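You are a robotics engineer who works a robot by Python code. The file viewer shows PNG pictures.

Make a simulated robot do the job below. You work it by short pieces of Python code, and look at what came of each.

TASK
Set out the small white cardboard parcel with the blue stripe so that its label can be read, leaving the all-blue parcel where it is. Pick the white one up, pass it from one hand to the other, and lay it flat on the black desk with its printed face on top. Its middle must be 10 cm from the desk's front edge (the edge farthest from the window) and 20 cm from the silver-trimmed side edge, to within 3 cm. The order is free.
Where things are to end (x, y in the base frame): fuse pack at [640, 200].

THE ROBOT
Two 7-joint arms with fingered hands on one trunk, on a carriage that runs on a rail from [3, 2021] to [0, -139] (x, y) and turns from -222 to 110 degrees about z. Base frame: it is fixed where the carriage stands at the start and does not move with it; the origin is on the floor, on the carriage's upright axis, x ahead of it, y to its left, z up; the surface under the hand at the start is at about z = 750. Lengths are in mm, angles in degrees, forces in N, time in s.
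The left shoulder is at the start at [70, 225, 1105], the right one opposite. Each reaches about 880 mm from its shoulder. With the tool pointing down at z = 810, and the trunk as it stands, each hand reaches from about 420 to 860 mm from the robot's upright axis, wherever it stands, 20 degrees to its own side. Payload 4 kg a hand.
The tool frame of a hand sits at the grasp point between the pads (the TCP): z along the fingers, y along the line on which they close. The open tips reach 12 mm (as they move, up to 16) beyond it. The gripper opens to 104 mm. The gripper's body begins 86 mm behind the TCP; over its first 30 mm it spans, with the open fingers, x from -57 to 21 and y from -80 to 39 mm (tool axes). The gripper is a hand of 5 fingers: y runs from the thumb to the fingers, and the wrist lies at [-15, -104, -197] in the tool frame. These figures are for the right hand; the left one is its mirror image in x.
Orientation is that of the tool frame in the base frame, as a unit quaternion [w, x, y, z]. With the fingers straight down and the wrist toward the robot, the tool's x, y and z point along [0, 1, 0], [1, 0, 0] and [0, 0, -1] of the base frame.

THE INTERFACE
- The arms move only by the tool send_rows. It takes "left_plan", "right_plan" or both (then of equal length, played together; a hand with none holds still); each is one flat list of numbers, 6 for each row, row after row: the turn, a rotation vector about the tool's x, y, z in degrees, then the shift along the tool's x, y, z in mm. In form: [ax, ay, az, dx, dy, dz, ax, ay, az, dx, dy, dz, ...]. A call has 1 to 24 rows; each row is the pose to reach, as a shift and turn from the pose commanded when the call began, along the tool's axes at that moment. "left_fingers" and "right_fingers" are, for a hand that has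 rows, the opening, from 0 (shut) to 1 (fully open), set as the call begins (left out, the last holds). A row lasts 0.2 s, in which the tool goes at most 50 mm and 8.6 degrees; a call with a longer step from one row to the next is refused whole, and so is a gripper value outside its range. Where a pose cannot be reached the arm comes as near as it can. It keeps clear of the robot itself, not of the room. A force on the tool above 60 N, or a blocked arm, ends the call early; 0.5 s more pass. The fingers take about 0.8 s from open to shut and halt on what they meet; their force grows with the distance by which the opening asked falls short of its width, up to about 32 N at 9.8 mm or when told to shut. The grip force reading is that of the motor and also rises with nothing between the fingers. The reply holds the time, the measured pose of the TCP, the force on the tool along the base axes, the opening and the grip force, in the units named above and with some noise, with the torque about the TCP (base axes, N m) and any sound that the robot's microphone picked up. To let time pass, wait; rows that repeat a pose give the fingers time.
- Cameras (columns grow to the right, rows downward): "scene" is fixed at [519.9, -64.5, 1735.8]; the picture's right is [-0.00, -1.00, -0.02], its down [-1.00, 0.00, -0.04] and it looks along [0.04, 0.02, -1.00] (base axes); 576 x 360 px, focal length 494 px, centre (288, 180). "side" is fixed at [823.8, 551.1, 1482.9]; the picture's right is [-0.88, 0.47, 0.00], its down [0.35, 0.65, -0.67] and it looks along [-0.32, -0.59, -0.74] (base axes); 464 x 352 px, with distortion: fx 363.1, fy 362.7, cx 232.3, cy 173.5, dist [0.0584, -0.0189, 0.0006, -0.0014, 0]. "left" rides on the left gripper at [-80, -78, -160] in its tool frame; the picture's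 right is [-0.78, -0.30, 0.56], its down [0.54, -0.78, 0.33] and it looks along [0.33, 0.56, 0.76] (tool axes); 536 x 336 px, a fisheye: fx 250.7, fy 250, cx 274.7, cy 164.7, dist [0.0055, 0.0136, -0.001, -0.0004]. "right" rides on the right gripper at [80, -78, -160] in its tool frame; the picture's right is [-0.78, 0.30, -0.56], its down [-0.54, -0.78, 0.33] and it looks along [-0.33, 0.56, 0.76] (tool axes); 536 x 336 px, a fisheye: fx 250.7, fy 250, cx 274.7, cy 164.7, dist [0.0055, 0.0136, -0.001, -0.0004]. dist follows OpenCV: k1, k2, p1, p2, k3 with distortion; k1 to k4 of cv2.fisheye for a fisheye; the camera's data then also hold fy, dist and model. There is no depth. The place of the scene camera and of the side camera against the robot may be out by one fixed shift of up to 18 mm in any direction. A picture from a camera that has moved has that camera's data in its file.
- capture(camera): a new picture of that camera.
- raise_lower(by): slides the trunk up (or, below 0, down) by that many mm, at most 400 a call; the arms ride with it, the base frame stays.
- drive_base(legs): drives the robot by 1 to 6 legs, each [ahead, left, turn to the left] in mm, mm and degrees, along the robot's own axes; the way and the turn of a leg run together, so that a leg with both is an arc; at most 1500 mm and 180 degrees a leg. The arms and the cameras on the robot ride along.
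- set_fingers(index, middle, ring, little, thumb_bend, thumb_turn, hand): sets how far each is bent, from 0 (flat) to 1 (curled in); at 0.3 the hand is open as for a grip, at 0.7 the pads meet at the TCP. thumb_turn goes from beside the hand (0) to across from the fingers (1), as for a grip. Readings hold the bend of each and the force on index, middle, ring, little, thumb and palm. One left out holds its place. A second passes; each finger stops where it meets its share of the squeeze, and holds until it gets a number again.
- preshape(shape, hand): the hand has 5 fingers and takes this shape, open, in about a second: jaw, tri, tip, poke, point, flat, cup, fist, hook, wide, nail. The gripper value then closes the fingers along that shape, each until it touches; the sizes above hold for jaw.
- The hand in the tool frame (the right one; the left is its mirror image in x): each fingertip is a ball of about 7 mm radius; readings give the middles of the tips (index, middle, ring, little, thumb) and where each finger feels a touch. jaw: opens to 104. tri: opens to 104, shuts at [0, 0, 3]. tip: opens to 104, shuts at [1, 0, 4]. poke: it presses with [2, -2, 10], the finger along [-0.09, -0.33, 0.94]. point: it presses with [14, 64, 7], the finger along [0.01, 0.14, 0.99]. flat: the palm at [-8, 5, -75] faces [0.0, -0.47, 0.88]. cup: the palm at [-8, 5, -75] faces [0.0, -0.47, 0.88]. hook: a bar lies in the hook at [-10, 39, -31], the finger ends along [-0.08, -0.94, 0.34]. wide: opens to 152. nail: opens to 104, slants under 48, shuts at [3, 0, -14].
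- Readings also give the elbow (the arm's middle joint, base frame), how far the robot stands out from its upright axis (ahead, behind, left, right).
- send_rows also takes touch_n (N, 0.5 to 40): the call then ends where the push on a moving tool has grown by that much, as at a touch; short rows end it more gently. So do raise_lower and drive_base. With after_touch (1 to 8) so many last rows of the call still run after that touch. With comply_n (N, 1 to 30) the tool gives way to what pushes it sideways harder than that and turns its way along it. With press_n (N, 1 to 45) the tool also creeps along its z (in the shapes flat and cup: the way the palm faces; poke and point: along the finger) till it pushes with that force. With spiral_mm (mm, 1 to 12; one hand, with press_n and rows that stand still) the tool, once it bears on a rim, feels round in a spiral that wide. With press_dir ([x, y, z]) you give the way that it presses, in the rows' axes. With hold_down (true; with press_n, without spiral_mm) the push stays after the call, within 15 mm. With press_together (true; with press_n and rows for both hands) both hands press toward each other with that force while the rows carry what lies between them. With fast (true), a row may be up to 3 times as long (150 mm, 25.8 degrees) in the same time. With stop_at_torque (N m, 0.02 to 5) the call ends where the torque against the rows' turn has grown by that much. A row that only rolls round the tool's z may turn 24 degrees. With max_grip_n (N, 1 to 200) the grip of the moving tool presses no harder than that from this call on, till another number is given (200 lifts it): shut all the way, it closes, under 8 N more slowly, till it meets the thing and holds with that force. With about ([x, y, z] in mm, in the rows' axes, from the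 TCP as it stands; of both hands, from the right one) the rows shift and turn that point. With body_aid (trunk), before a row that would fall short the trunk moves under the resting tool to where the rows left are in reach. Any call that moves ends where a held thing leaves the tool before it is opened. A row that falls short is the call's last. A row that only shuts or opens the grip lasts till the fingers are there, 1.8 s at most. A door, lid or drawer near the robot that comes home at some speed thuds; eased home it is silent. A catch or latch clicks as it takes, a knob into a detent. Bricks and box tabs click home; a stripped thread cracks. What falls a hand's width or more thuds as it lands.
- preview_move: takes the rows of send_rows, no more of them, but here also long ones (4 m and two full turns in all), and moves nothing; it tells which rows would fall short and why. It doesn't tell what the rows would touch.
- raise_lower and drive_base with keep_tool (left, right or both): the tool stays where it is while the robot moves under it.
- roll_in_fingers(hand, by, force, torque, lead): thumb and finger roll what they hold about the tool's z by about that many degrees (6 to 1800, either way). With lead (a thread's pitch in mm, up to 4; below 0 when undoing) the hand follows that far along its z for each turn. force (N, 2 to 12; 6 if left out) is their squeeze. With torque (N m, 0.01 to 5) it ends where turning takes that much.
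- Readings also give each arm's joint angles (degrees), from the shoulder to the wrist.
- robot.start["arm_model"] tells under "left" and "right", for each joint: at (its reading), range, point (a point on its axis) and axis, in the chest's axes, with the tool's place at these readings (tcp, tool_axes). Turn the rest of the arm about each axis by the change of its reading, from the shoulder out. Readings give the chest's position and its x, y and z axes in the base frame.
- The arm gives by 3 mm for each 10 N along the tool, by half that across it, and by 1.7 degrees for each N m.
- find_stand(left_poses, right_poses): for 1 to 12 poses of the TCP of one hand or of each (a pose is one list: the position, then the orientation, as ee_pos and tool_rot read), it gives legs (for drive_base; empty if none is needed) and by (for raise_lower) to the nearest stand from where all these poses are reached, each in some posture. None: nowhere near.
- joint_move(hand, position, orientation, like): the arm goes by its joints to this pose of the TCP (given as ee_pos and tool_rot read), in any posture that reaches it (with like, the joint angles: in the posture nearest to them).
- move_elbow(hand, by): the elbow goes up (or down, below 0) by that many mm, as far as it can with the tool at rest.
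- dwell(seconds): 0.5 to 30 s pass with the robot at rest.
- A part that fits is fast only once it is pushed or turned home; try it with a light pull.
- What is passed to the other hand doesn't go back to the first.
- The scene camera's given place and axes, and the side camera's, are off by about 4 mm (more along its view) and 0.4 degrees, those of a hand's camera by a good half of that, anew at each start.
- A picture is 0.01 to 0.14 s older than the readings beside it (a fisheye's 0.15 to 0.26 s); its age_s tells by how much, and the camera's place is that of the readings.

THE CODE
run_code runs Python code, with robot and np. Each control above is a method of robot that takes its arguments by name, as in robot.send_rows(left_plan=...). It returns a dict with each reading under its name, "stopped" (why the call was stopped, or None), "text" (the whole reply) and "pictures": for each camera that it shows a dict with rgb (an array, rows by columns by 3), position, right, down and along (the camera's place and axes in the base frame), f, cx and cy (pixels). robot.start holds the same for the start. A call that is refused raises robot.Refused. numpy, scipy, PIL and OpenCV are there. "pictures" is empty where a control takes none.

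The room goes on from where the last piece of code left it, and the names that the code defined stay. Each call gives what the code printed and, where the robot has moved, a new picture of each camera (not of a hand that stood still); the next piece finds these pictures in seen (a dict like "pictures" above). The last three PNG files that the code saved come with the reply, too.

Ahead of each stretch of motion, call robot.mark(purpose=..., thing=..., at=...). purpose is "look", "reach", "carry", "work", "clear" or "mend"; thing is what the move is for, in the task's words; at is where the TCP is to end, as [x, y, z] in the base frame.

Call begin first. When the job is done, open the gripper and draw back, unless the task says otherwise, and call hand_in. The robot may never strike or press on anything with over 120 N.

Request:
begin()

```text
The code runs in /workdir/runs/start0.
clock: 0.0
left_ee_pos: [589.0, 213.5, 1000.6]
left_tool_rot: [-0.001, 0.707, 0.707, 0.0]
left_contact_force: [0.4, 0.8, -0.4]
left_ft_torque: [0.01, 0.0, -0.01]
left_gripper_width: 103.5
left_gripper_force: 0.0
left_shape: jaw
left_bend: [0.3, 0.3, 0.3, 0.3, 0.3, 0.97]
left_finger forces: [0.0, 0.0, 0.1, 0.1, 0.0, 0.1]
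left_fingertips: [[-6.0, 58.1, 3.1], [10.7, 58.8, 3.5], [28.7, 60.2, -0.2], [43.1, 56.9, -19.3], [0.8, -59.1, 2.0]]
left_joint angles: [59.2, 31.0, -28.2, 107.2, 39.5, -109.8, 35.0]
left_elbow: [332.5, 393.8, 970.3]
right_ee_pos: [555.9, -284.9, 1030.1]
right_tool_rot: [0.0, 0.707, 0.707, 0.0]
right_contact_force: [0.6, 0.0, -0.4]
right_ft_torque: [-0.01, 0.01, 0.04]
right_gripper_width: 103.7
right_gripper_force: 0.1
right_shape: jaw
right_bend: [0.3, 0.3, 0.3, 0.3, 0.3, 0.97]
right_finger forces: [0.0, 0.0, 0.0, 0.0, 0.1, 0.0]
right_fingertips: [[5.7, 58.6, 3.4], [-10.8, 58.4, 3.7], [-27.9, 59.0, 0.1], [-42.6, 57.6, -18.4], [-0.4, -59.4, 0.9]]
right_joint angles: [71.8, 55.5, -43.8, 110.9, -117.2, 96.4, -138.4]
right_elbow: [269.5, -497.2, 1054.4]
trunk travel left (down, up): [-600.0, 340.0]
robot x, y, heading: [-3.1, -0.3, -0.2]
stands out: [664.0, 228.0, 2242.0, 578.0]
chest position: [0.4, 0.1, 1103.9]
chest axes: [[1.0, 0.0, 0.0], [0.0, 1.0, 0.0], [0.0, 0.0, 1.0]]
at 0 s; pictures: scene, right, left, side
```

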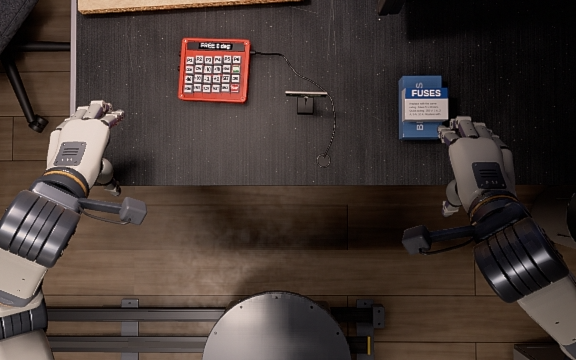

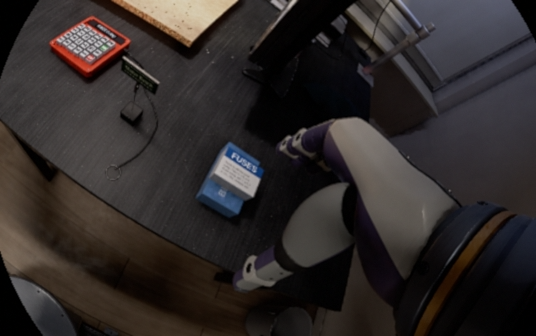

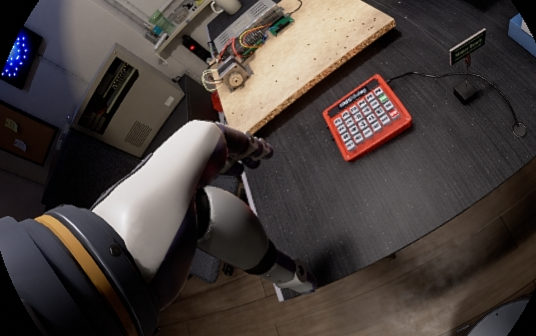

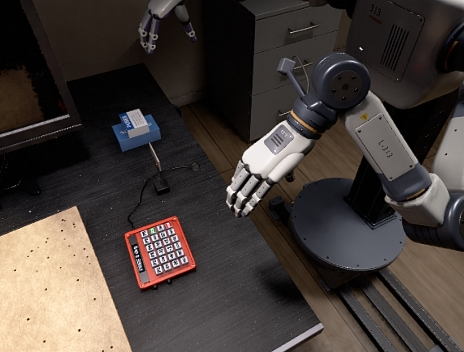

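```python
from PIL import Image
import cv2, json
S=robot.start
print(S.keys())
for k,p in S['pictures'].items():
    print(k,{a:(b if a!='rgb' else b.shape) for a,b in p.items()})
print(S['arm_model'])
def crop(p,box,s,name):
    im=Image.fromarray(p['rgb']).crop(box); im=im.resize((im.width*s,im.height*s),Image.BICUBIC); im.save(name)
P=S['pictures']
crop(P['scene'],(380,55,480,155),9,'a.png')
crop(P['side'],(95,90,185,170),10,'b.png')
crop(P['right'],(180,130,280,230),9,'c.png')
```

```text
dict_keys(['stopped', 'text', 'clock', 'left_ee_pos', 'left_tool_rot', 'left_contact_force', 'left_ft_torque', 'left_gripper_width', 'left_gripper_force', 'left_shape', 'left_bend', 'left_finger forces', 'left_fingertips', 'left_joint angles', 'left_elbow', 'right_ee_pos', 'right_tool_rot', 'right_contact_force', 'right_ft_torque', 'right_gripper_width', 'right_gripper_force', 'right_shape', 'right_bend', 'right_finger forces', 'right_fingertips', 'right_joint angles', 'right_elbow', 'trunk travel left (down, up)', 'robot x, y, heading', 'stands out', 'chest position', 'chest axes', 'pictures', 'arm_model'])
scene {'position': array([ 519.9,  -64.5, 1735.8]), 'right': array([-0.0014, -0.9999, -0.0162]), 'down': array([-0.9992,  0.002 , -0.0388]), 'along': array([ 0.0388,  0.0161, -0.9991]), 'f': 494.5, 'cx': 288.0, 'cy': 180.0, 'age_s': 0.026, 'rgb': (360, 576, 3)}
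right {'position': array([ 478.7, -202.8, 1189.2]), 'right': array([ 0.2958, -0.776 ,  0.557 ]), 'down': array([-0.7768, -0.5348, -0.3326]), 'along': array([ 0.556 , -0.3342, -0.761 ]), 'f': 250.7, 'cx': 274.7, 'cy': 164.7, 'fy': 250.0, 'dist': array([ 0.0055,  0.0136, -0.001 , -0.0004]), 'model': 'fisheye', 'age_s': 0.256, 'rgb': (336, 536, 3)}
left {'position': array([ 511.2,  132.1, 1161.4]), 'right': array([-0.2975, -0.7756, -0.5569]), 'down': array([-0.7773,  0.5354, -0.3305]), 'along': array([ 0.5545,  0.3344, -0.7621]), 'f': 250.7, 'cx': 274.7, 'cy': 164.7, 'fy': 250.0, 'dist': array([ 0.0055,  0.0136, -0.001 , -0.0004]), 'model': 'fisheye', 'age_s': 0.211, 'rgb': (336, 536, 3)}
side {'position': array([ 823.8,  551.1, 1482.9]), 'right': array([-0.8825,  0.4704,  0.    ]), 'down': array([ 0.348 ,  0.6528, -0.6728]), 'along': array([-0.3165, -0.5938, -0.7398]), 'f': 363.1, 'cx': 232.3, 'cy': 173.5, 'fy': 362.7, 'dist': array([ 0.0584, -0.0189,  0.0006, -0.0014,  0.    ]), 'model': 'radial', 'age_s': 0.053, 'rgb': (352, 464, 3)}
{'left': {'at': [59.16, 31.03, -28.17, 107.25, 39.53, -109.78, 35.01], 'range': [[-66.0, 170.0], [-23.0, 147.0], [-147.0, 147.0], [2.0, 144.0], [-164.0, 164.0], [-115.0, 115.0], [-172.0, 172.0]], 'point': [[70.0, 155.0, 0.0], [70.0, 225.0, 0.0], [145.0, 277.6, -44.8], [333.3, 392.2, -136.7], [393.6, 344.4, -66.2], [483.5, 227.1, 93.5], [516.6, 227.1, 49.5]], 'axis': [[0.0, -1.0, 0.0], [0.5127, 0.0, 0.8586], [-0.7357, -0.5155, 0.4393], [0.1481, -0.7554, -0.6384], [-0.4131, 0.5392, -0.7339], [-0.4577, -0.8196, -0.3446], [-0.6011, -0.0003, 0.7992]], 'slides': [False, False, False, False, False, False, False], 'tcp': [587.8, 212.1, -103.9], 'tool_axes': [[-0.0009, 1.0, -0.0003], [1.0, 0.0009, -0.001], [-0.001, -0.0003, -1.0]]}, 'right': {'at': [71.82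, 55.55, -43.83, 110.86, -117.19, 96.43, -138.43], 'range': [[-66.0, 170.0], [-23.0, 147.0], [-147.0, 147.0], [2.0, 144.0], [-164.0, 164.0], [-115.0, 115.0], [-172.0, 172.0]], 'point': [[70.0, -155.0, 0.0], [70.0, -225.0, 0.0], [124.8, -309.1, -18.0], [268.1, -497.5, -49.9], [337.4, -442.6, 5.4], [451.9, -299.1, 122.2], [485.0, -299.0, 78.3]], 'axis': [[0.0, -1.0, 0.0], [-0.3119, 0.0, -0.9501], [0.5375, -0.8246, -0.1765], [-0.3491, -0.4081, 0.8436], [0.5259, 0.6597, 0.5368], [-0.5303, 0.7478, -0.3995], [0.6018, 0.0002, -0.7986]], 'slides': [False, False, False, False, False, False, False], 'tcp': [556.3, -284.0, -75.0], 'tool_axes': [[-0.0005, 1.0, -0.0001], [1.0, 0.0005, 0.0], [0.0, -0.0001, -1.0]]}}
at 0 s; pictures: a.png, b.png, c.png
```

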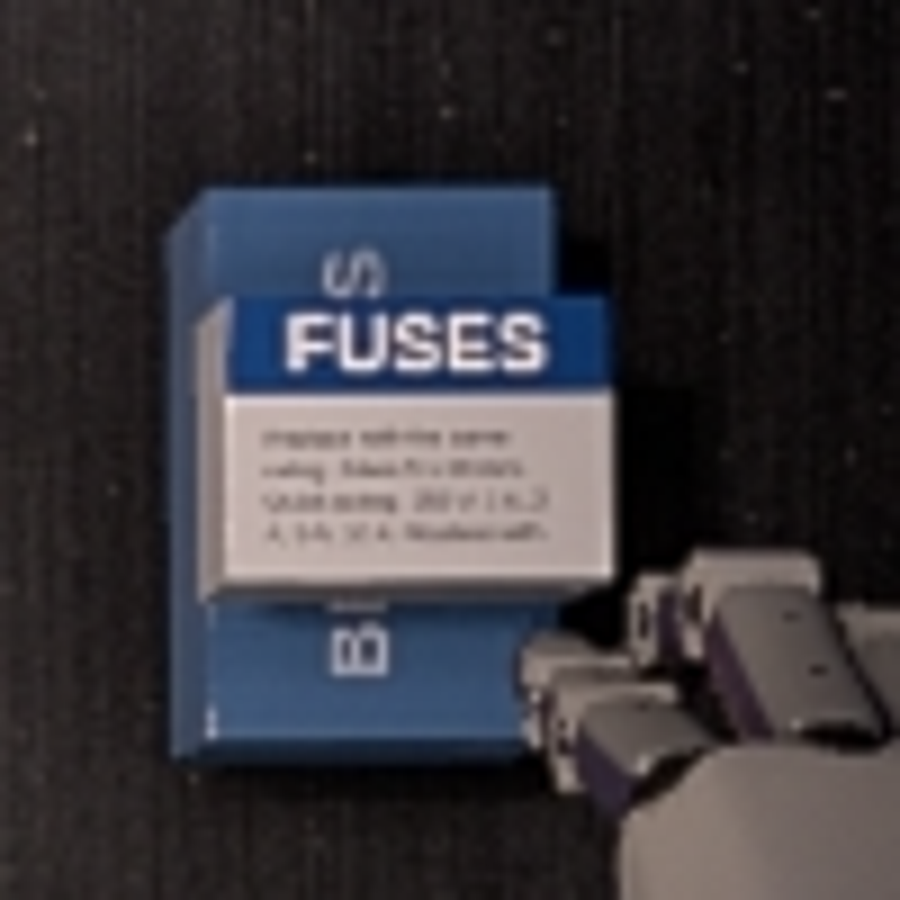

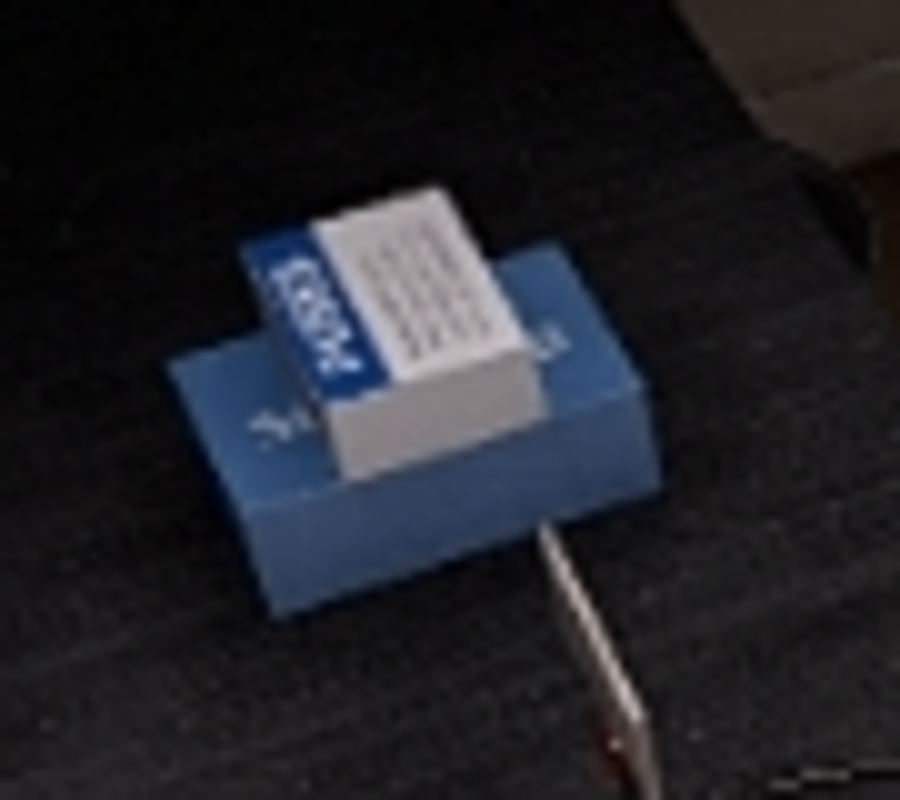

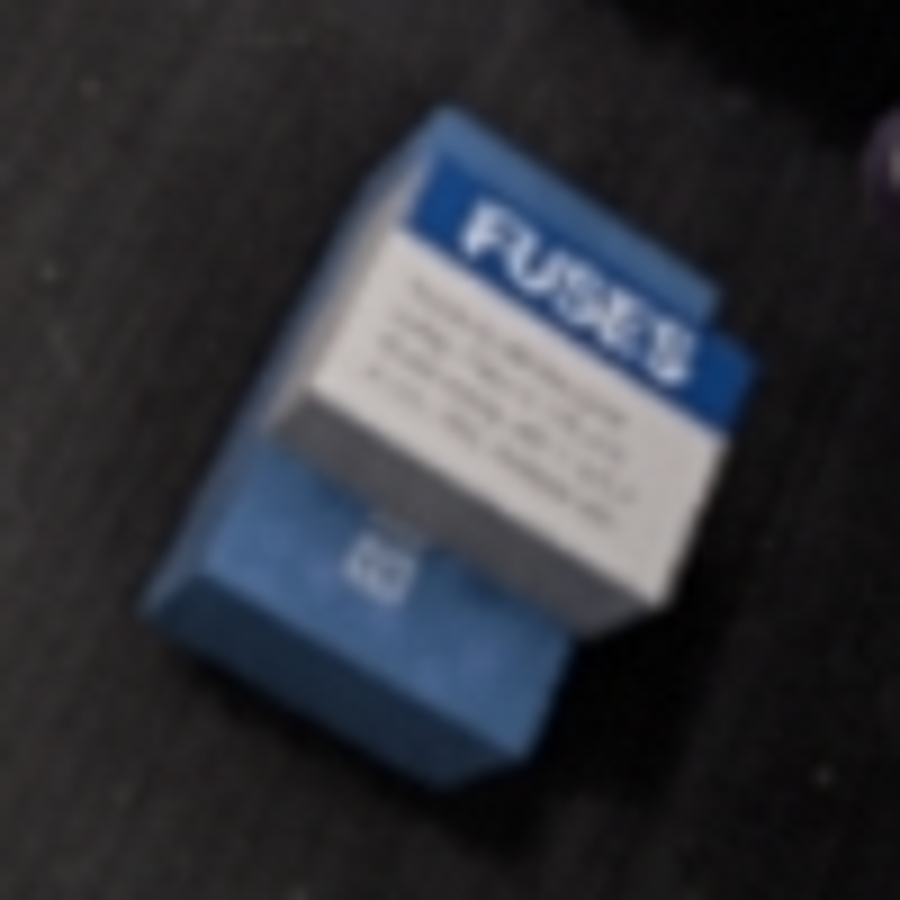

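```python
from scipy.spatial.transform import Rotation as Rot
from scipy.optimize import least_squares
np.set_printoptions(precision=1,suppress=True,linewidth=150)
def camR(p): 
    M=np.array([p['right'],p['down'],p['along']]).T
    u,s,v=np.linalg.svd(M); return u@v
def Kof(p): return np.array([[p['f'],0,p['cx']],[0,p.get('fy',p['f']),p['cy']],[0,0,1.]])
def ray(p,uv):
    uv=np.array(uv,float).reshape(1,1,2); K=Kof(p); m=p.get('model')
    if m=='fisheye':
        xd=(uv[0,0]-K[:2,2])/[K[0,0],K[1,1]]; td=np.linalg.norm(xd); t=td; k=p['dist']
        for _ in range(20): t=td/(1+k[0]*t**2+k[1]*t**4+k[2]*t**6+k[3]*t**8)
        d=np.array([*(xd/td*np.sin(t)),np.cos(t)])
    elif m=='radial':
        n=cv2.undistortPoints(uv,K,np.array(p['dist']))[0,0]; d=np.array([*n,1])
    else: d=np.array([*((uv[0,0]-K[:2,2])/[K[0,0],K[1,1]]),1])
    d=camR(p)@d; return np.array(p['position'],float),d/np.linalg.norm(d)
def proj(p,X):
    X=np.atleast_2d(np.array(X,float)); c=(X-p['position'])@camR(p); K=Kof(p); m=p.get('model')
    if m=='fisheye':
        r=np.hypot(c[:,0],c[:,1]); t=np.arctan2(r,c[:,2]); k=p['dist']; td=t*(1+k[0]*t**2+k[1]*t**4+k[2]*t**6+k[3]*t**8)
        n=c[:,:2]/r[:,None]*td[:,None]
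    elif m=='radial':
        return cv2.projectPoints(c,np.zeros(3),np.zeros(3),K,np.array(p['dist']))[0][:,0]
    else: n=c[:,:2]/c[:,2:]
    return n*[K[0,0],K[1,1]]+K[:2,2]
def onz(p,uv,z):
    o,d=ray(p,uv); return o+d*(z-o[2])/d[2]
def tri(obs):
    A=np.zeros((3,3));b=np.zeros(3);R=[]
    for p,uv in obs:
        o,d=ray(p,uv);M=np.eye(3)-np.outer(d,d);A+=M;b+=M@o;R.append((o,M))
    X=np.linalg.solve(A,b); return X,[round(np.linalg.norm(M@(X-o)),1) for o,M in R]
def cs(u,v): return (380+u/9-.5,55+v/9-.5)
def cd(u,v): return (95+u/10-.5,90+v/10-.5)
def cr(u,v): return (180+u/9-.5,130+v/9-.5)
pts={'w far-left':[(232,296),(322,402),(440,152)],'w far-right':[(608,296),(240,243),(764,358)],'w near-right':[(614,580),(438,185),(660,603)],'w near-left':[(226,582),(530,345),(314,386)],
'b far-left':[(208,188),(245,508),(447,102)],'b far-right':[(552,186),(165,362),(722,290)],'b near-left':[(210,738),(642,385),(200,572)],'b nl bottom':[(170,756),(663,490),(140,610)],'w nl bottom':[(200,598),(545,415),(268,432)]}
for k,(a,b,c) in pts.items():
    print(k,*tri([(P['scene'],cs(*a)),(P['side'],cd(*b)),(P['right'],cr(*c))]),'|',*tri([(P['scene'],cs(*a)),(P['side'],cd(*b))]),'|',*tri([(P['scene'],cs(*a)),(P['right'],cr(*c))]))
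for uv in [(150,185),(400,185),(71,60),(76,60),(71,10),(76,10)]: print(uv,onz(P['scene'],uv,750))
def full(p,s,name,g=0.7):
    a=(255*(p['rgb']/255.)**g).astype(np.uint8); im=Image.fromarray(a); im.resize((im.width*s,im.height*s),Image.BICUBIC).save(name)
full(P['scene'],3,'a.png');full(P['side'],3,'b.png');full(P['left'],3,'c.png')
```

```text
w far-left [ 723.8 -267.4  818.6] [np.float64(4.0), np.float64(5.1), np.float64(1.4)] | [ 723.5 -266.6  818.5] [np.float64(4.5), np.float64(4.5)] | [ 729.2 -269.9  812. ] [np.float64(0.0), np.float64(0.0)]
w far-right [ 723.6 -345.3  820.3] [np.float64(3.3), np.float64(5.5), np.float64(3.3)] | [ 723.1 -343.8  819.5] [np.float64(4.2), np.float64(4.2)] | [ 727.1 -347.5  818.7] [np.float64(1.6), np.float64(1.6)]
w near-right [ 664.5 -345.9  818.8] [np.float64(3.7), np.float64(5.0), np.float64(2.2)] | [ 664.3 -344.4  818.9] [np.float64(4.2), np.float64(4.2)] | [ 669.1 -349.5  812.3] [np.float64(1.2), np.float64(1.2)]
w near-left [ 665.  -266.5  816.9] [np.float64(3.4), np.float64(5.5), np.float64(2.6)] | [ 664.4 -265.2  816.8] [np.float64(4.4), np.float64(4.4)] | [ 669.5 -268.9  811.5] [np.float64(0.7), np.float64(0.7)]
b far-left [ 752.7 -268.1  791.5] [np.float64(4.5), np.float64(6.3), np.float64(2.0)] | [ 752.2 -267.7  790.6] [np.float64(5.4), np.float64(5.4)] | [ 758.5 -270.7  785.9] [np.float64(0.2), np.float64(0.2)]
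b far-right [ 753.9 -342.8  789.2] [np.float64(3.7), np.float64(5.5), np.float64(2.6)] | [ 753.5 -341.6  788.7] [np.float64(4.5), np.float64(4.5)] | [ 758.7 -345.7  784.9] [np.float64(1.1), np.float64(1.1)]
b near-left [ 635.1 -269.3  787. ] [np.float64(4.8), np.float64(5.0), np.float64(1.5)] | [ 635.3 -267.4  788.7] [np.float64(4.7), np.float64(4.7)] | [ 642.3 -273.9  768.3] [np.float64(0.1), np.float64(0.1)]
b nl bottom [ 635.9 -268.5  747.1] [np.float64(5.0), np.float64(5.7), np.float64(1.4)] | [ 635.9 -267.   748.3] [np.float64(5.3), np.float64(5.3)] | [ 643.2 -273.1  728. ] [np.float64(0.3), np.float64(0.3)]
w nl bottom [ 665.3 -267.2  790.1] [np.float64(4.1), np.float64(5.5), np.float64(2.4)] | [ 664.9 -265.2  791. ] [np.float64(4.6), np.float64(4.6)] | [ 671.3 -270.4  779.5] [np.float64(0.8), np.float64(0.8)]
(150, 185) [548.7 227.9 750. ]
(400, 185) [ 547.8 -271.2  750. ]
(71, 60) [802.7 391.4 750. ]
(76, 60) [802.7 381.2 750. ]
(71, 10) [905.6 393.  750. ]
(76, 10) [905.6 382.7 750. ]
at 0 s; pictures: a.png, b.png, c.png
```

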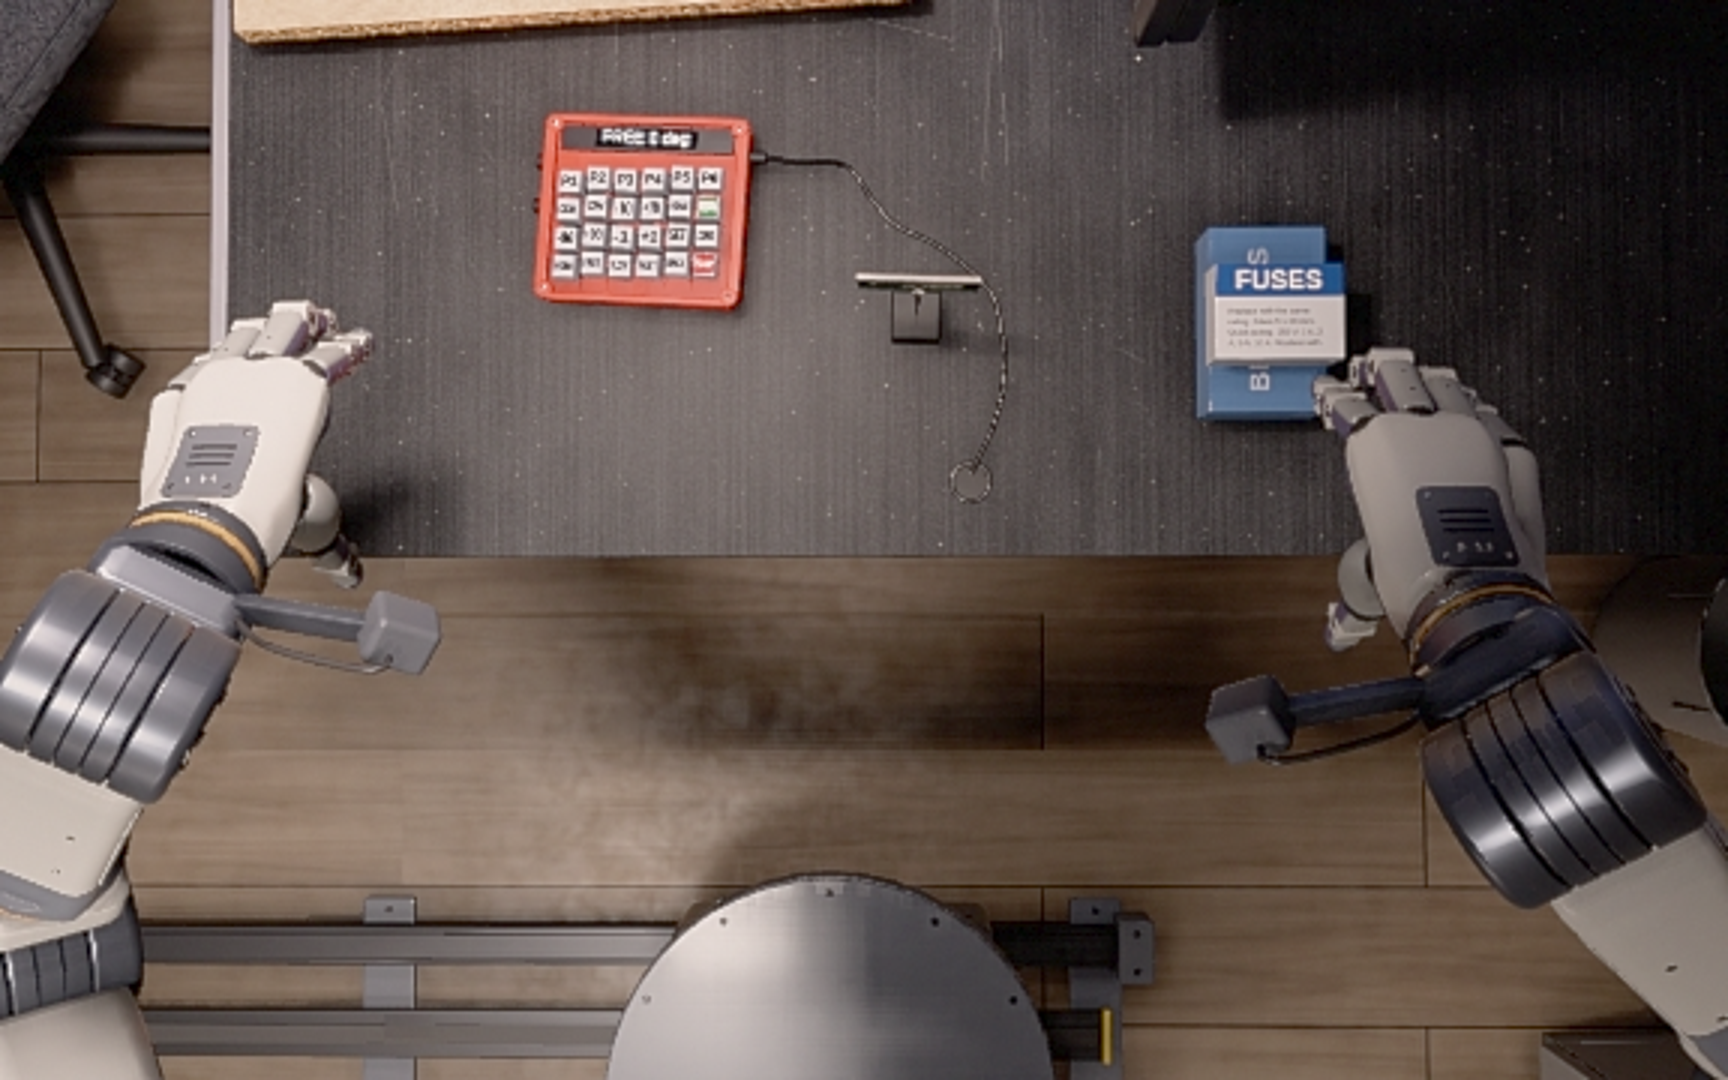

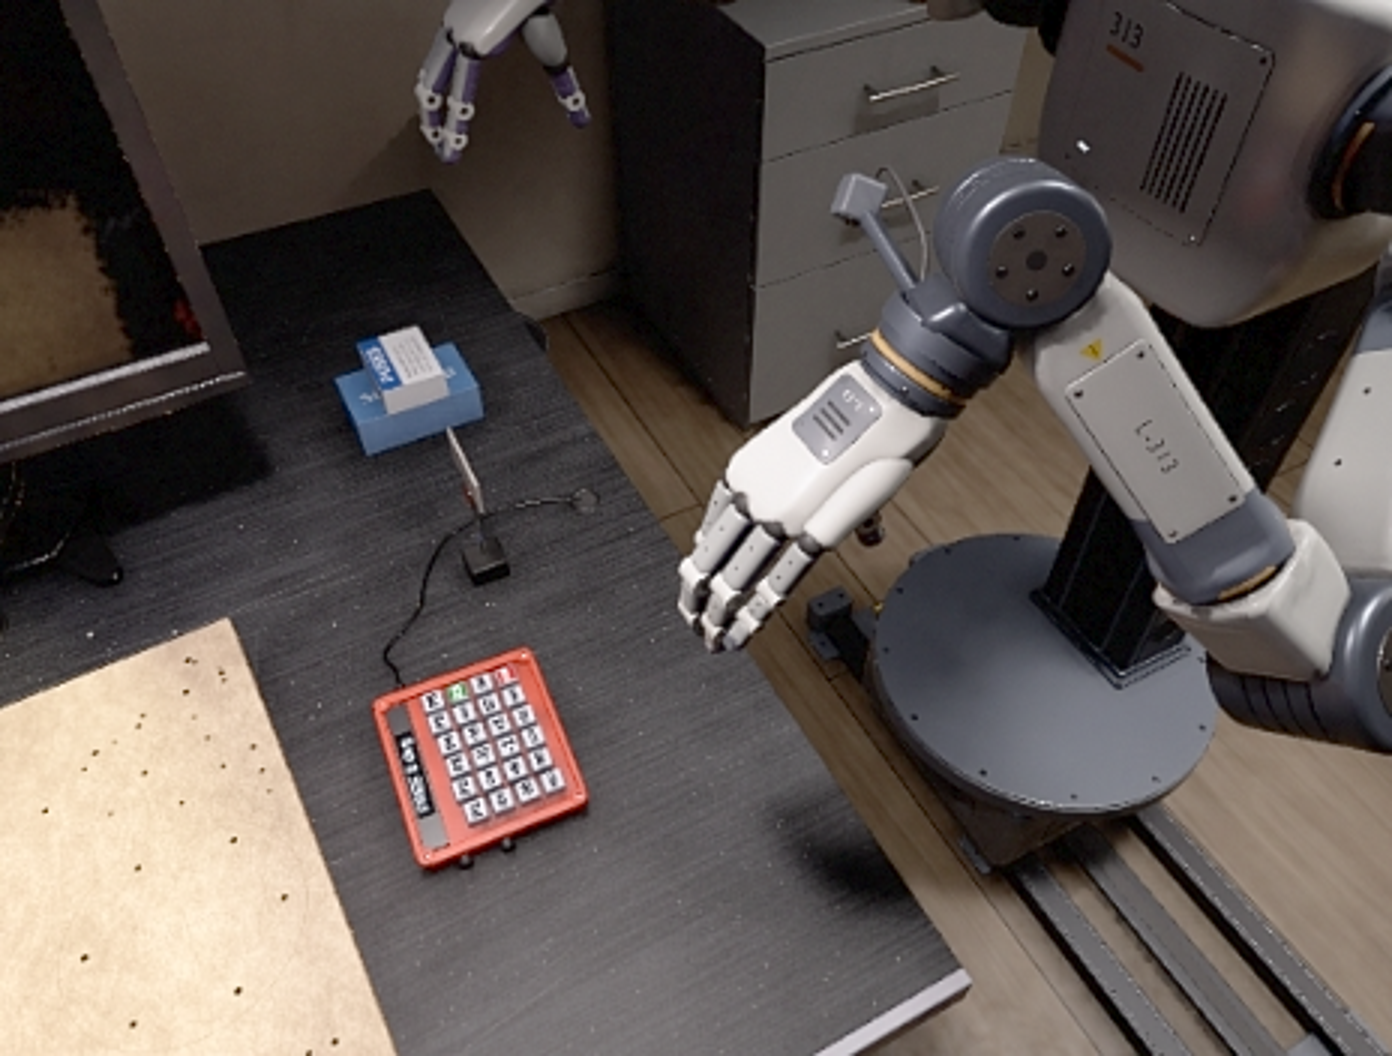

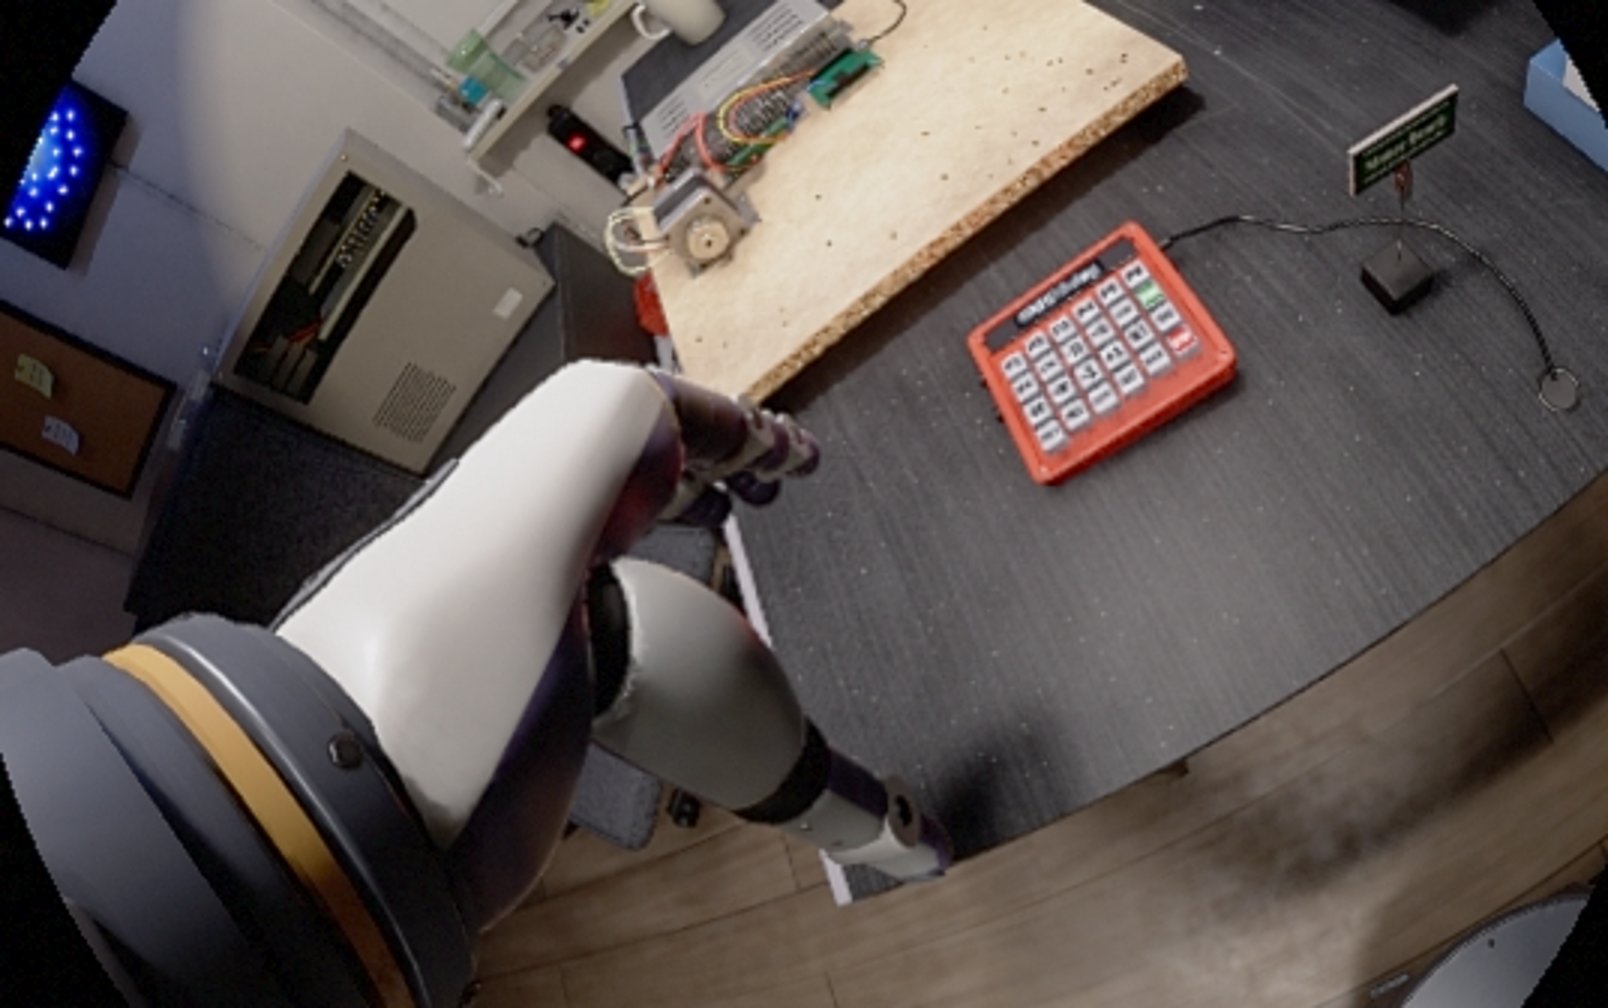

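```python
def cropg(p,box,s,g=0.7):
    a=(255*(p['rgb']/255.)**g).astype(np.uint8); im=Image.fromarray(a).crop(box); return im.resize((im.width*s,im.height*s),Image.BICUBIC)
cropg(P['scene'],(170,25,350,175),7).save('a.png')
A=cropg(P['side'],(115,135,215,295),7);B=cropg(P['right'],(40,5,170,190),6)
im=Image.new('RGB',(A.width+B.width,max(A.height,B.height)));im.paste(A,(0,0));im.paste(B,(A.width,0));im.save('b.png');print(A.size)
cropg(P['left'],(315,10,536,170),6).save('c.png')
```

```text
(700, 1120)
at 0 s; pictures: a.png, b.png, c.png
```

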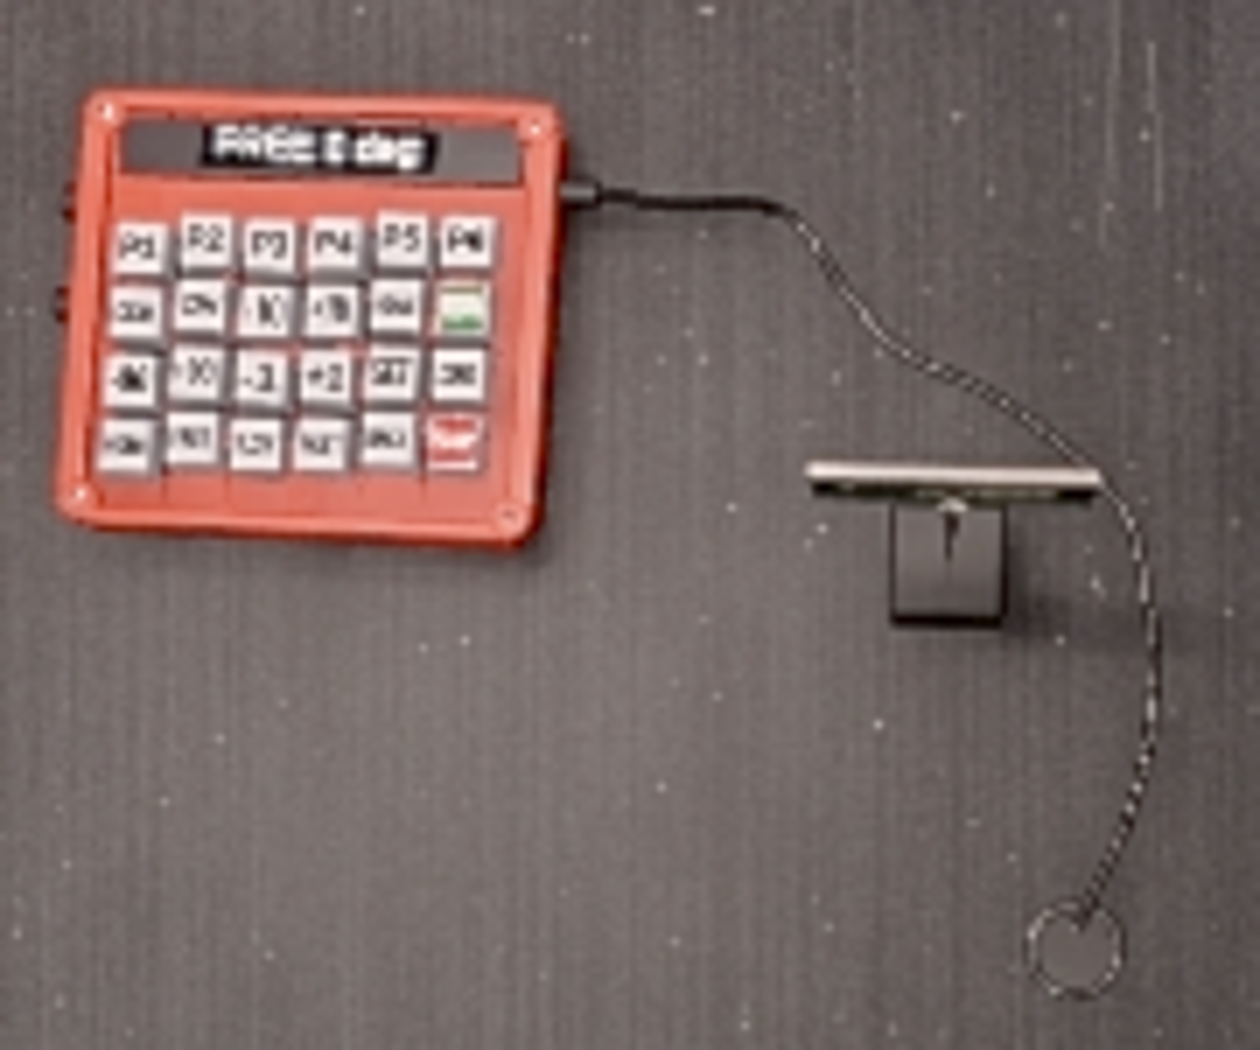

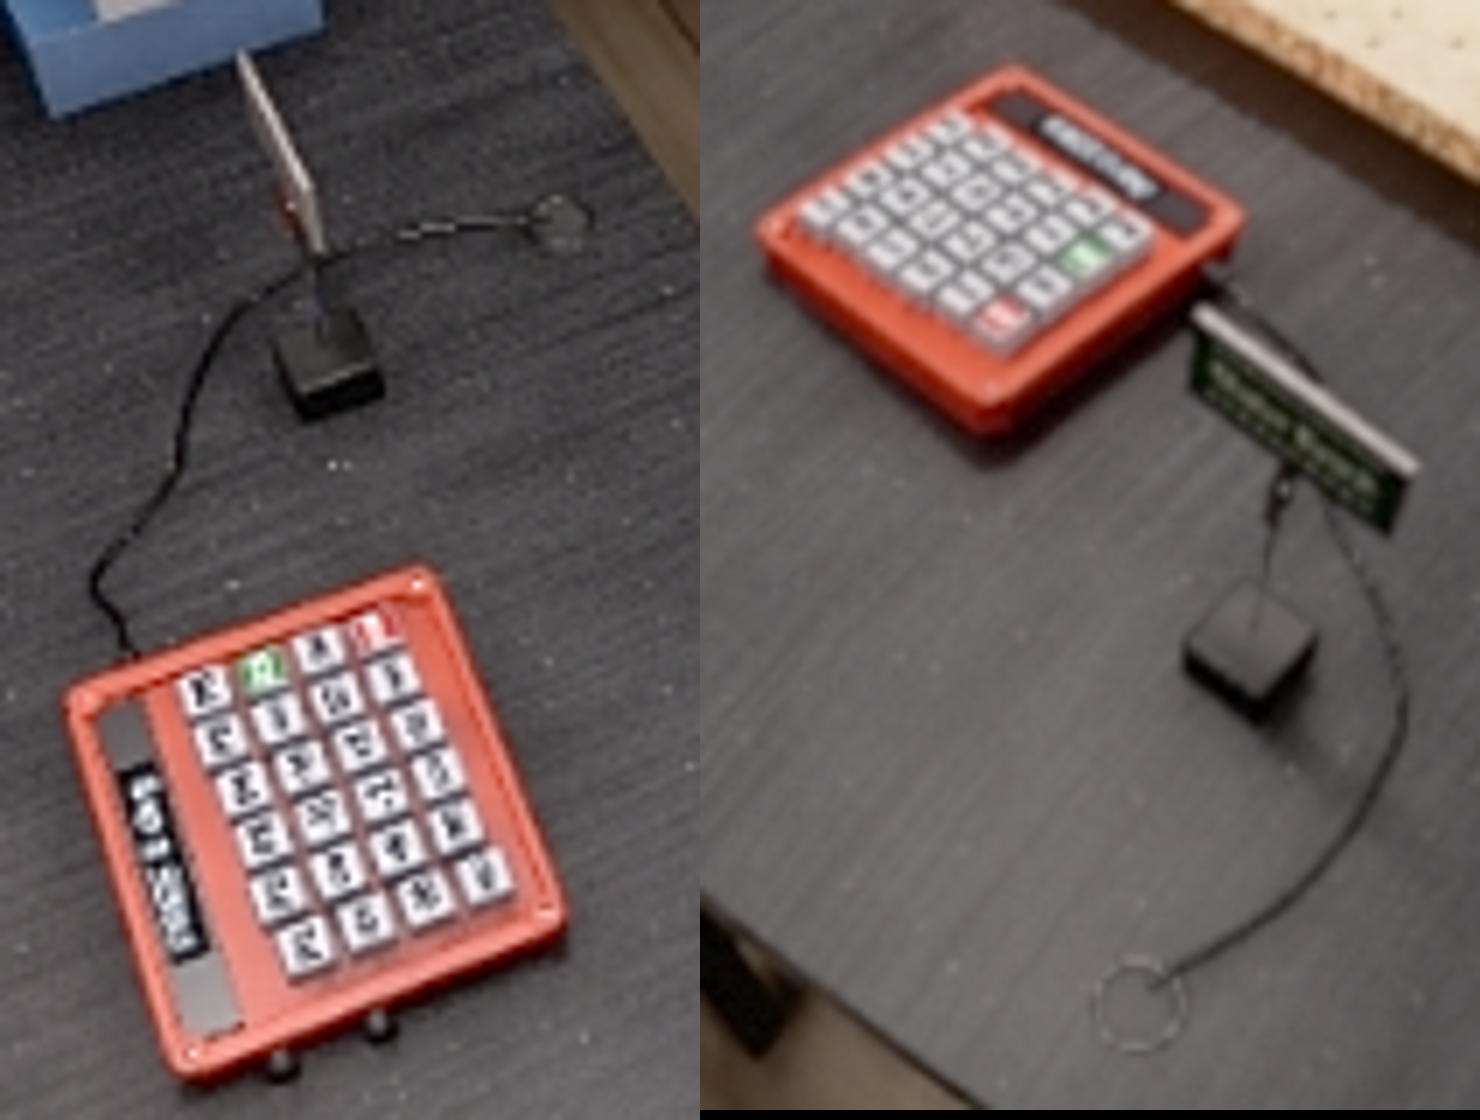

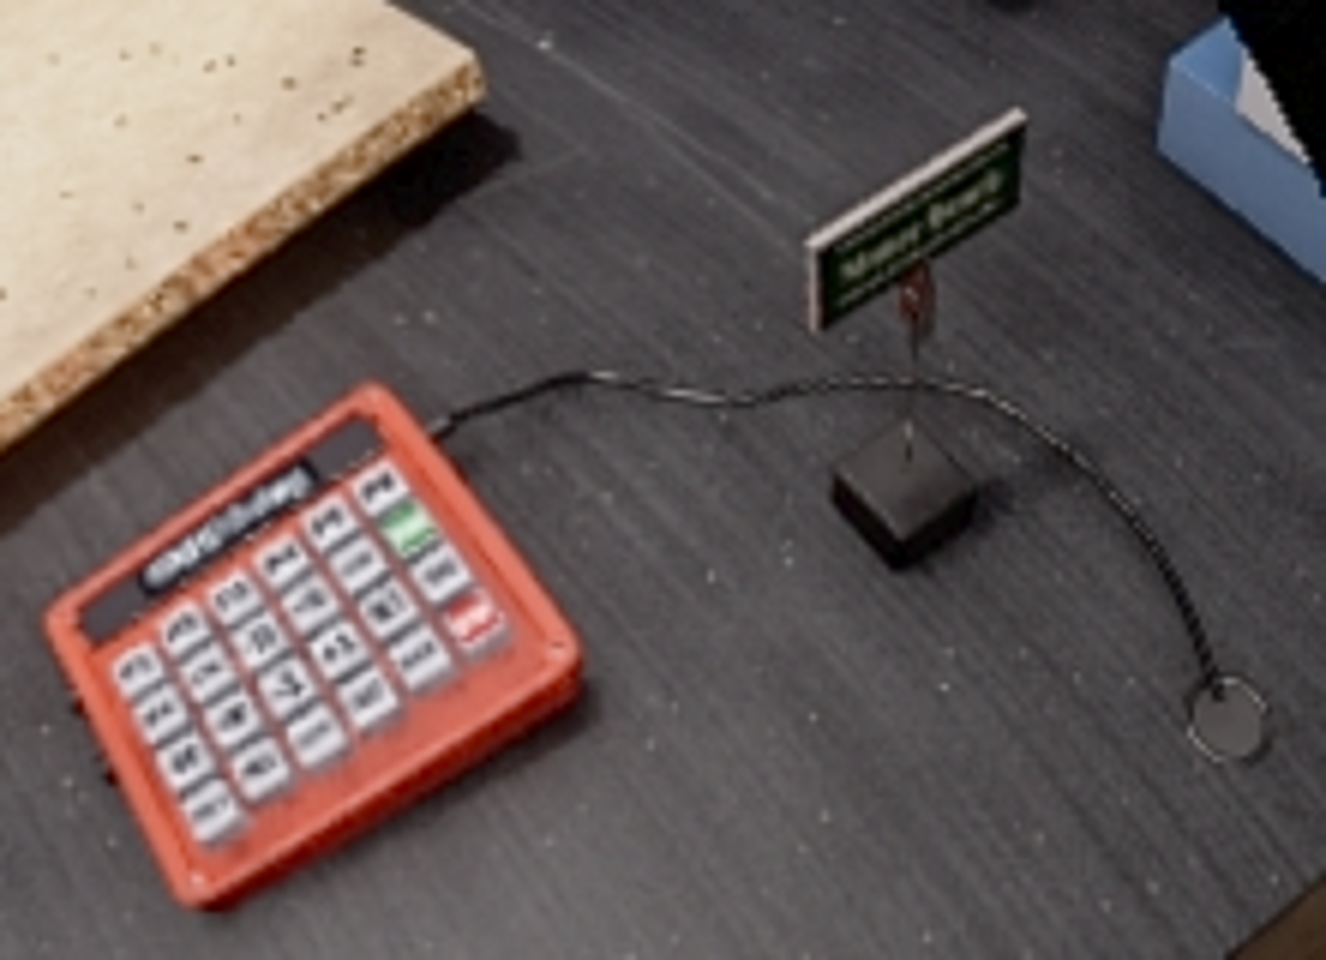

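```python
s2=lambda u,v:(170+u/7-.5,25+v/7-.5)
d2=lambda u,v:(115+u/7-.5,135+v/7-.5)
r2=lambda u,v:(40+(u-700)/6-.5,5+v/6-.5)
l2=lambda u,v:(315+u/6-.5,10+v/6-.5)
L={}
for k,(a,b,c) in pts.items(): L[k]={'scene':cs(*a),'side':cd(*b),'right':cr(*c)}
L['b far-left']['left']=l2(1168,60)
def add(k,a,b,c,d):
    L[k]={n:f(*x) for n,f,x in zip(['scene','side','right','left'],[s2,d2,r2,l2],[a,b,c,d]) if x}
add('ring',(1075,949),(561,222),(1139,1005),(1228,718))
add('green',(463,307),(262,668),(1087,257),(408,527))
add('red',(454,440),(373,630),(1000,318),(473,621))
add('P1',(141,247),(305,946),(948,127),(139,669))
add('k41',(126,445),(486,876),(822,207),(210,813))
add('signL',(808,470),(306,187),(1196,312),(811,243))
add('signR',(1100,477),(243,52),(1416,467),(1022,112))
add('screwNR',(508,516),(418,584),(991,388),(558,646))
add('speck1',(707,10),None,None,(545,43))
add('speck2',(878,723),None,None,(945,686))
add('speck3',(822,528),(333,464),None,None)
L['corner']={'side':(971/3-.5,984/3-.5),'left':(838/3-.5,905/3-.5)}
def adj(p,x):
    q=dict(p);R=Rot.from_rotvec(np.radians(x[3:6])).as_matrix()@camR(p)
    q['position']=p['position']+x[:3];q['right'],q['down'],q['along']=R.T;return q
names=['scene','side','right','left'];keys=list(L)
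X0=np.array([tri([(P[n],uv) for n,uv in L[k].items()])[0] for k in keys])
def res(v):
    sh=v[:3];c=v[3:27].reshape(4,6);X=v[27:].reshape(-1,3);r=[sh/10]
    C={}
    for i,n in enumerate(names):
        x=c[i].copy()
        if i<2: x[:3]+=sh; r+=[c[i,:3]/3.5,c[i,3:]/0.35]
        else: r+=[c[i,:3]/1.8,c[i,3:]/0.25]
        C[n]=adj(P[n],x)
    for k,x in zip(keys,X):
        for n,uv in L[k].items(): r.append((proj(C[n],x)[0]-uv)/0.4)
    res.C=C
    return np.concatenate(r)
sol=least_squares(res,np.r_[np.zeros(27),X0.ravel()],loss='soft_l1');r=res(sol.x);C=res.C
print(sol.x[:3],np.round(sol.x[3:27].reshape(4,6),2).tolist(),np.sqrt(np.mean(r**2)))
LM=dict(zip(keys,sol.x[27:].reshape(-1,3)))
for k in keys: print(k,LM[k])
for uv in [(150,184.7),(400,184.7),(70,60),(70,10)]: print(uv,onz(C['scene'],uv,750))
```

```text
[ 0.6 -5.6  8.6] [[-0.07, -0.01, 1.91, 0.39, 0.39, -0.07], [0.14, -0.6, -0.91, 0.15, -0.1, 0.07], [0.18, 0.34, -0.47, 0.02, 0.01, -0.13], [-0.2, -0.18, 0.25, -0.52, -0.13, 0.14]] 3.4617591814213062
w far-left [ 722.2 -268.5  822.9]
w far-right [ 722.  -346.1  824.6]
w near-right [ 662.9 -346.5  823.3]
w near-left [ 663.4 -267.3  822.4]
b far-left [ 751.4 -269.3  795.3]
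b far-right [ 752.3 -343.7  793.2]
b near-left [ 633.4 -269.9  792.2]
b nl bottom [ 634.3 -269.   752.7]
w nl bottom [ 663.7 -268.   795.3]
ring [ 591.8 -118.3  752.6]
green [770.   53.3 790.9]
red [732.4  56.3 789.8]
P1 [790.4 146.1 780.1]
k41 [733.6 150.7 780.1]
signL [701.9 -45.6 891.5]
signR [ 699.5 -118.   891.6]
screwNR [712.5  41.3 784.9]
speck1 [813.4 -22.4 901.4]
speck2 [657.6 -61.9 732.4]
speck3 [714.3 -45.7 752.1]
corner [544.4 399.2 750.4]
(150, 184.7) [543.7 232.7 750. ]
(400, 184.7) [ 542.1 -272.   750. ]
(70, 60) [800.3 399.6 750. ]
(70, 10) [904.2 400.8 750. ]
at 0 s; pictures: none, as the robot has not moved
```

```python
for k in ['speck1','speck2']: L.pop(k)
keys=list(L)
X0=np.array([tri([(P[n],uv) for n,uv in L[k].items()])[0] for k in keys])
sol=least_squares(res,np.r_[np.zeros(27),X0.ravel()],loss='soft_l1');r=res(sol.x);C=res.C
print(sol.x[:3],np.round(sol.x[3:27].reshape(4,6),2).tolist(),np.sqrt(np.mean(r**2)))
LM=dict(zip(keys,sol.x[27:].reshape(-1,3)))
for k in keys: print(k,LM[k],[ (n,np.round(proj(C[n],LM[k])[0]-uv,1).tolist()) for n,uv in L[k].items()])
for uv in [(150,184.7),(400,184.7),(70,60),(70,10)]: print(uv,onz(C['scene'],uv,750))
def q2R(q): return Rot.from_quat([q[1],q[2],q[3],q[0]])
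def R2q(R): x=R.as_quat(); return [x[3],x[0],x[1],x[2]]
R0=Rot.from_matrix(np.array([[0,1,0],[1,0,0],[0,0,-1.]]).T)
def ori(hand,tilt,yaw=0):
    s=1 if hand=='right' else -1
    return Rot.from_euler('z',yaw,degrees=True)*Rot.from_euler('x',s*tilt,degrees=True)*R0
print(ori('right',35).as_matrix().round(2).tolist())
cmd={h:(np.array(S[h+'_ee_pos']),q2R(S[h+'_tool_rot'])) for h in ['left','right']}
def rows(h,poses):
    p0,Rr=cmd[h];out=[]
    for p,R in poses: out+=list((Rr.inv()*R).as_rotvec(degrees=True))+list(Rr.inv().apply(np.array(p)-p0))
    return [float(x) for x in out]
r=robot.preview_move(right_plan=rows('right',[([693,-350,880],ori('right',35)),([693,-325,815],ori('right',35)),([693,-325,950],ori('right',35)),([630,0,950],ori('right',35))]));print(r['text'])
r=robot.preview_move(left_plan=rows('left',[([630,100,1000],ori('left',30)),([630,45,950],ori('left',30)),([640,220,850],ori('left',30)),([640,220,775],ori('left',30))]));print(r['text'])
```

```text
[ 0.  -4.1  9.9] [[-0.36, 0.21, 1.97, 0.3, 0.34, -0.06], [0.37, -0.68, -0.88, 0.2, -0.15, 0.11], [0.06, 0.37, -0.55, 0.0, 0.02, -0.12], [-0.06, -0.24, 0.3, -0.42, -0.08, 0.14]] 0.44899981857735455
w far-left [ 722.9 -268.8  821.5] [('scene', [-0.2, 0.2]), ('side', [0.1, 0.2]), ('right', [0.5, -0.1])]
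w far-right [ 722.7 -346.7  823.2] [('scene', [0.1, -0.2]), ('side', [0.0, -0.2]), ('right', [-0.3, 0.1])]
w near-right [ 663.5 -347.1  821.8] [('scene', [-0.1, -0.2]), ('side', [0.2, 0.0]), ('right', [0.2, 0.1])]
w near-left [ 663.9 -267.5  821. ] [('scene', [0.1, -0.3]), ('side', [-0.0, -0.2]), ('right', [-0.3, 0.1])]
b far-left [ 752.1 -269.6  793.7] [('scene', [-0.3, 0.3]), ('side', [-0.3, 0.1]), ('right', [0.1, 0.2]), ('left', [-0.0, -0.3])]
b far-right [ 753.2 -344.3  791.7] [('scene', [-0.0, -0.1]), ('side', [0.0, -0.0]), ('right', [-0.0, 0.0])]
b near-left [ 633.9 -270.2  790.6] [('scene', [0.0, 0.3]), ('side', [0.2, 0.2]), ('right', [0.3, -0.3])]
b nl bottom [ 634.8 -269.4  751. ] [('scene', [-0.1, 0.2]), ('side', [-0.0, 0.1]), ('right', [0.2, -0.1])]
w nl bottom [ 664.2 -268.3  793.7] [('scene', [0.3, 0.0]), ('side', [-0.0, 0.0]), ('right', [-0.2, -0.1])]
ring [ 592.  -118.1  751.1] [('scene', [0.1, 0.2]), ('side', [-0.2, -0.1]), ('right', [-0.0, -0.0]), ('left', [-0.1, 0.1])]
green [770.5  54.  789.7] [('scene', [0.1, -0.2]), ('side', [-0.1, 0.1]), ('right', [-0.3, -0.1]), ('left', [0.3, 0.0])]
red [732.9  56.9 788.6] [('scene', [-0.1, 0.0]), ('side', [0.2, 0.1]), ('right', [0.1, -0.0]), ('left', [0.1, -0.2])]
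P1 [791.  147.  778.9] [('scene', [0.0, -0.1]), ('side', [0.0, -0.2]), ('right', [0.1, 0.1]), ('left', [-0.2, 0.1])]
k41 [734.  151.5 778.9] [('scene', [-0.2, 0.2]), ('side', [-0.0, 0.0]), ('right', [0.1, 0.1]), ('left', [0.0, -0.1])]
signL [702.2 -45.2 890.7] [('scene', [0.1, -0.1]), ('side', [0.3, 0.1]), ('right', [0.2, -0.2]), ('left', [0.1, 0.1])]
signR [ 699.8 -117.8  890.7] [('scene', [-0.0, -0.0]), ('side', [-0.3, -0.1]), ('right', [-0.4, 0.2]), ('left', [-0.1, -0.2])]
screwNR [712.9  41.8 783.7] [('scene', [0.2, -0.2]), ('side', [-0.2, -0.2]), ('right', [-0.1, -0.1]), ('left', [0.0, 0.5])]
speck3 [714.9 -45.3 750.8] [('scene', [-0.0, 0.0]), ('side', [-0.0, -0.0])]
corner [544.3 400.7 749.6] [('side', [0.1, -0.0]), ('left', [0.0, -0.1])]
(150, 184.7) [543.8 233.3 750. ]
(400, 184.7) [ 542.2 -272.   750. ]
(70, 60) [800.6 400.4 750. ]
(70, 10) [904.6 401.7 750. ]
[[0.0, 1.0, 0.0], [0.82, 0.0, 0.57], [0.57, 0.0, -0.82]]
every row is in reach
right fingertips at the last pose, as now bent (base frame): [[688.0, 8.0, 951.0], [689.0, -6.0, 940.0], [689.0, -22.0, 934.0], [687.0, -45.0, 941.0], [571.0, 2.0, 948.0]]
every row is in reach
left fingertips at the last pose, as now bent (base frame): [[697.0, 212.0, 776.0], [698.0, 226.0, 767.0], [699.0, 243.0, 762.0], [696.0, 265.0, 770.0], [580.0, 217.0, 774.0]]
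at 0 s; pictures: scene, side
```

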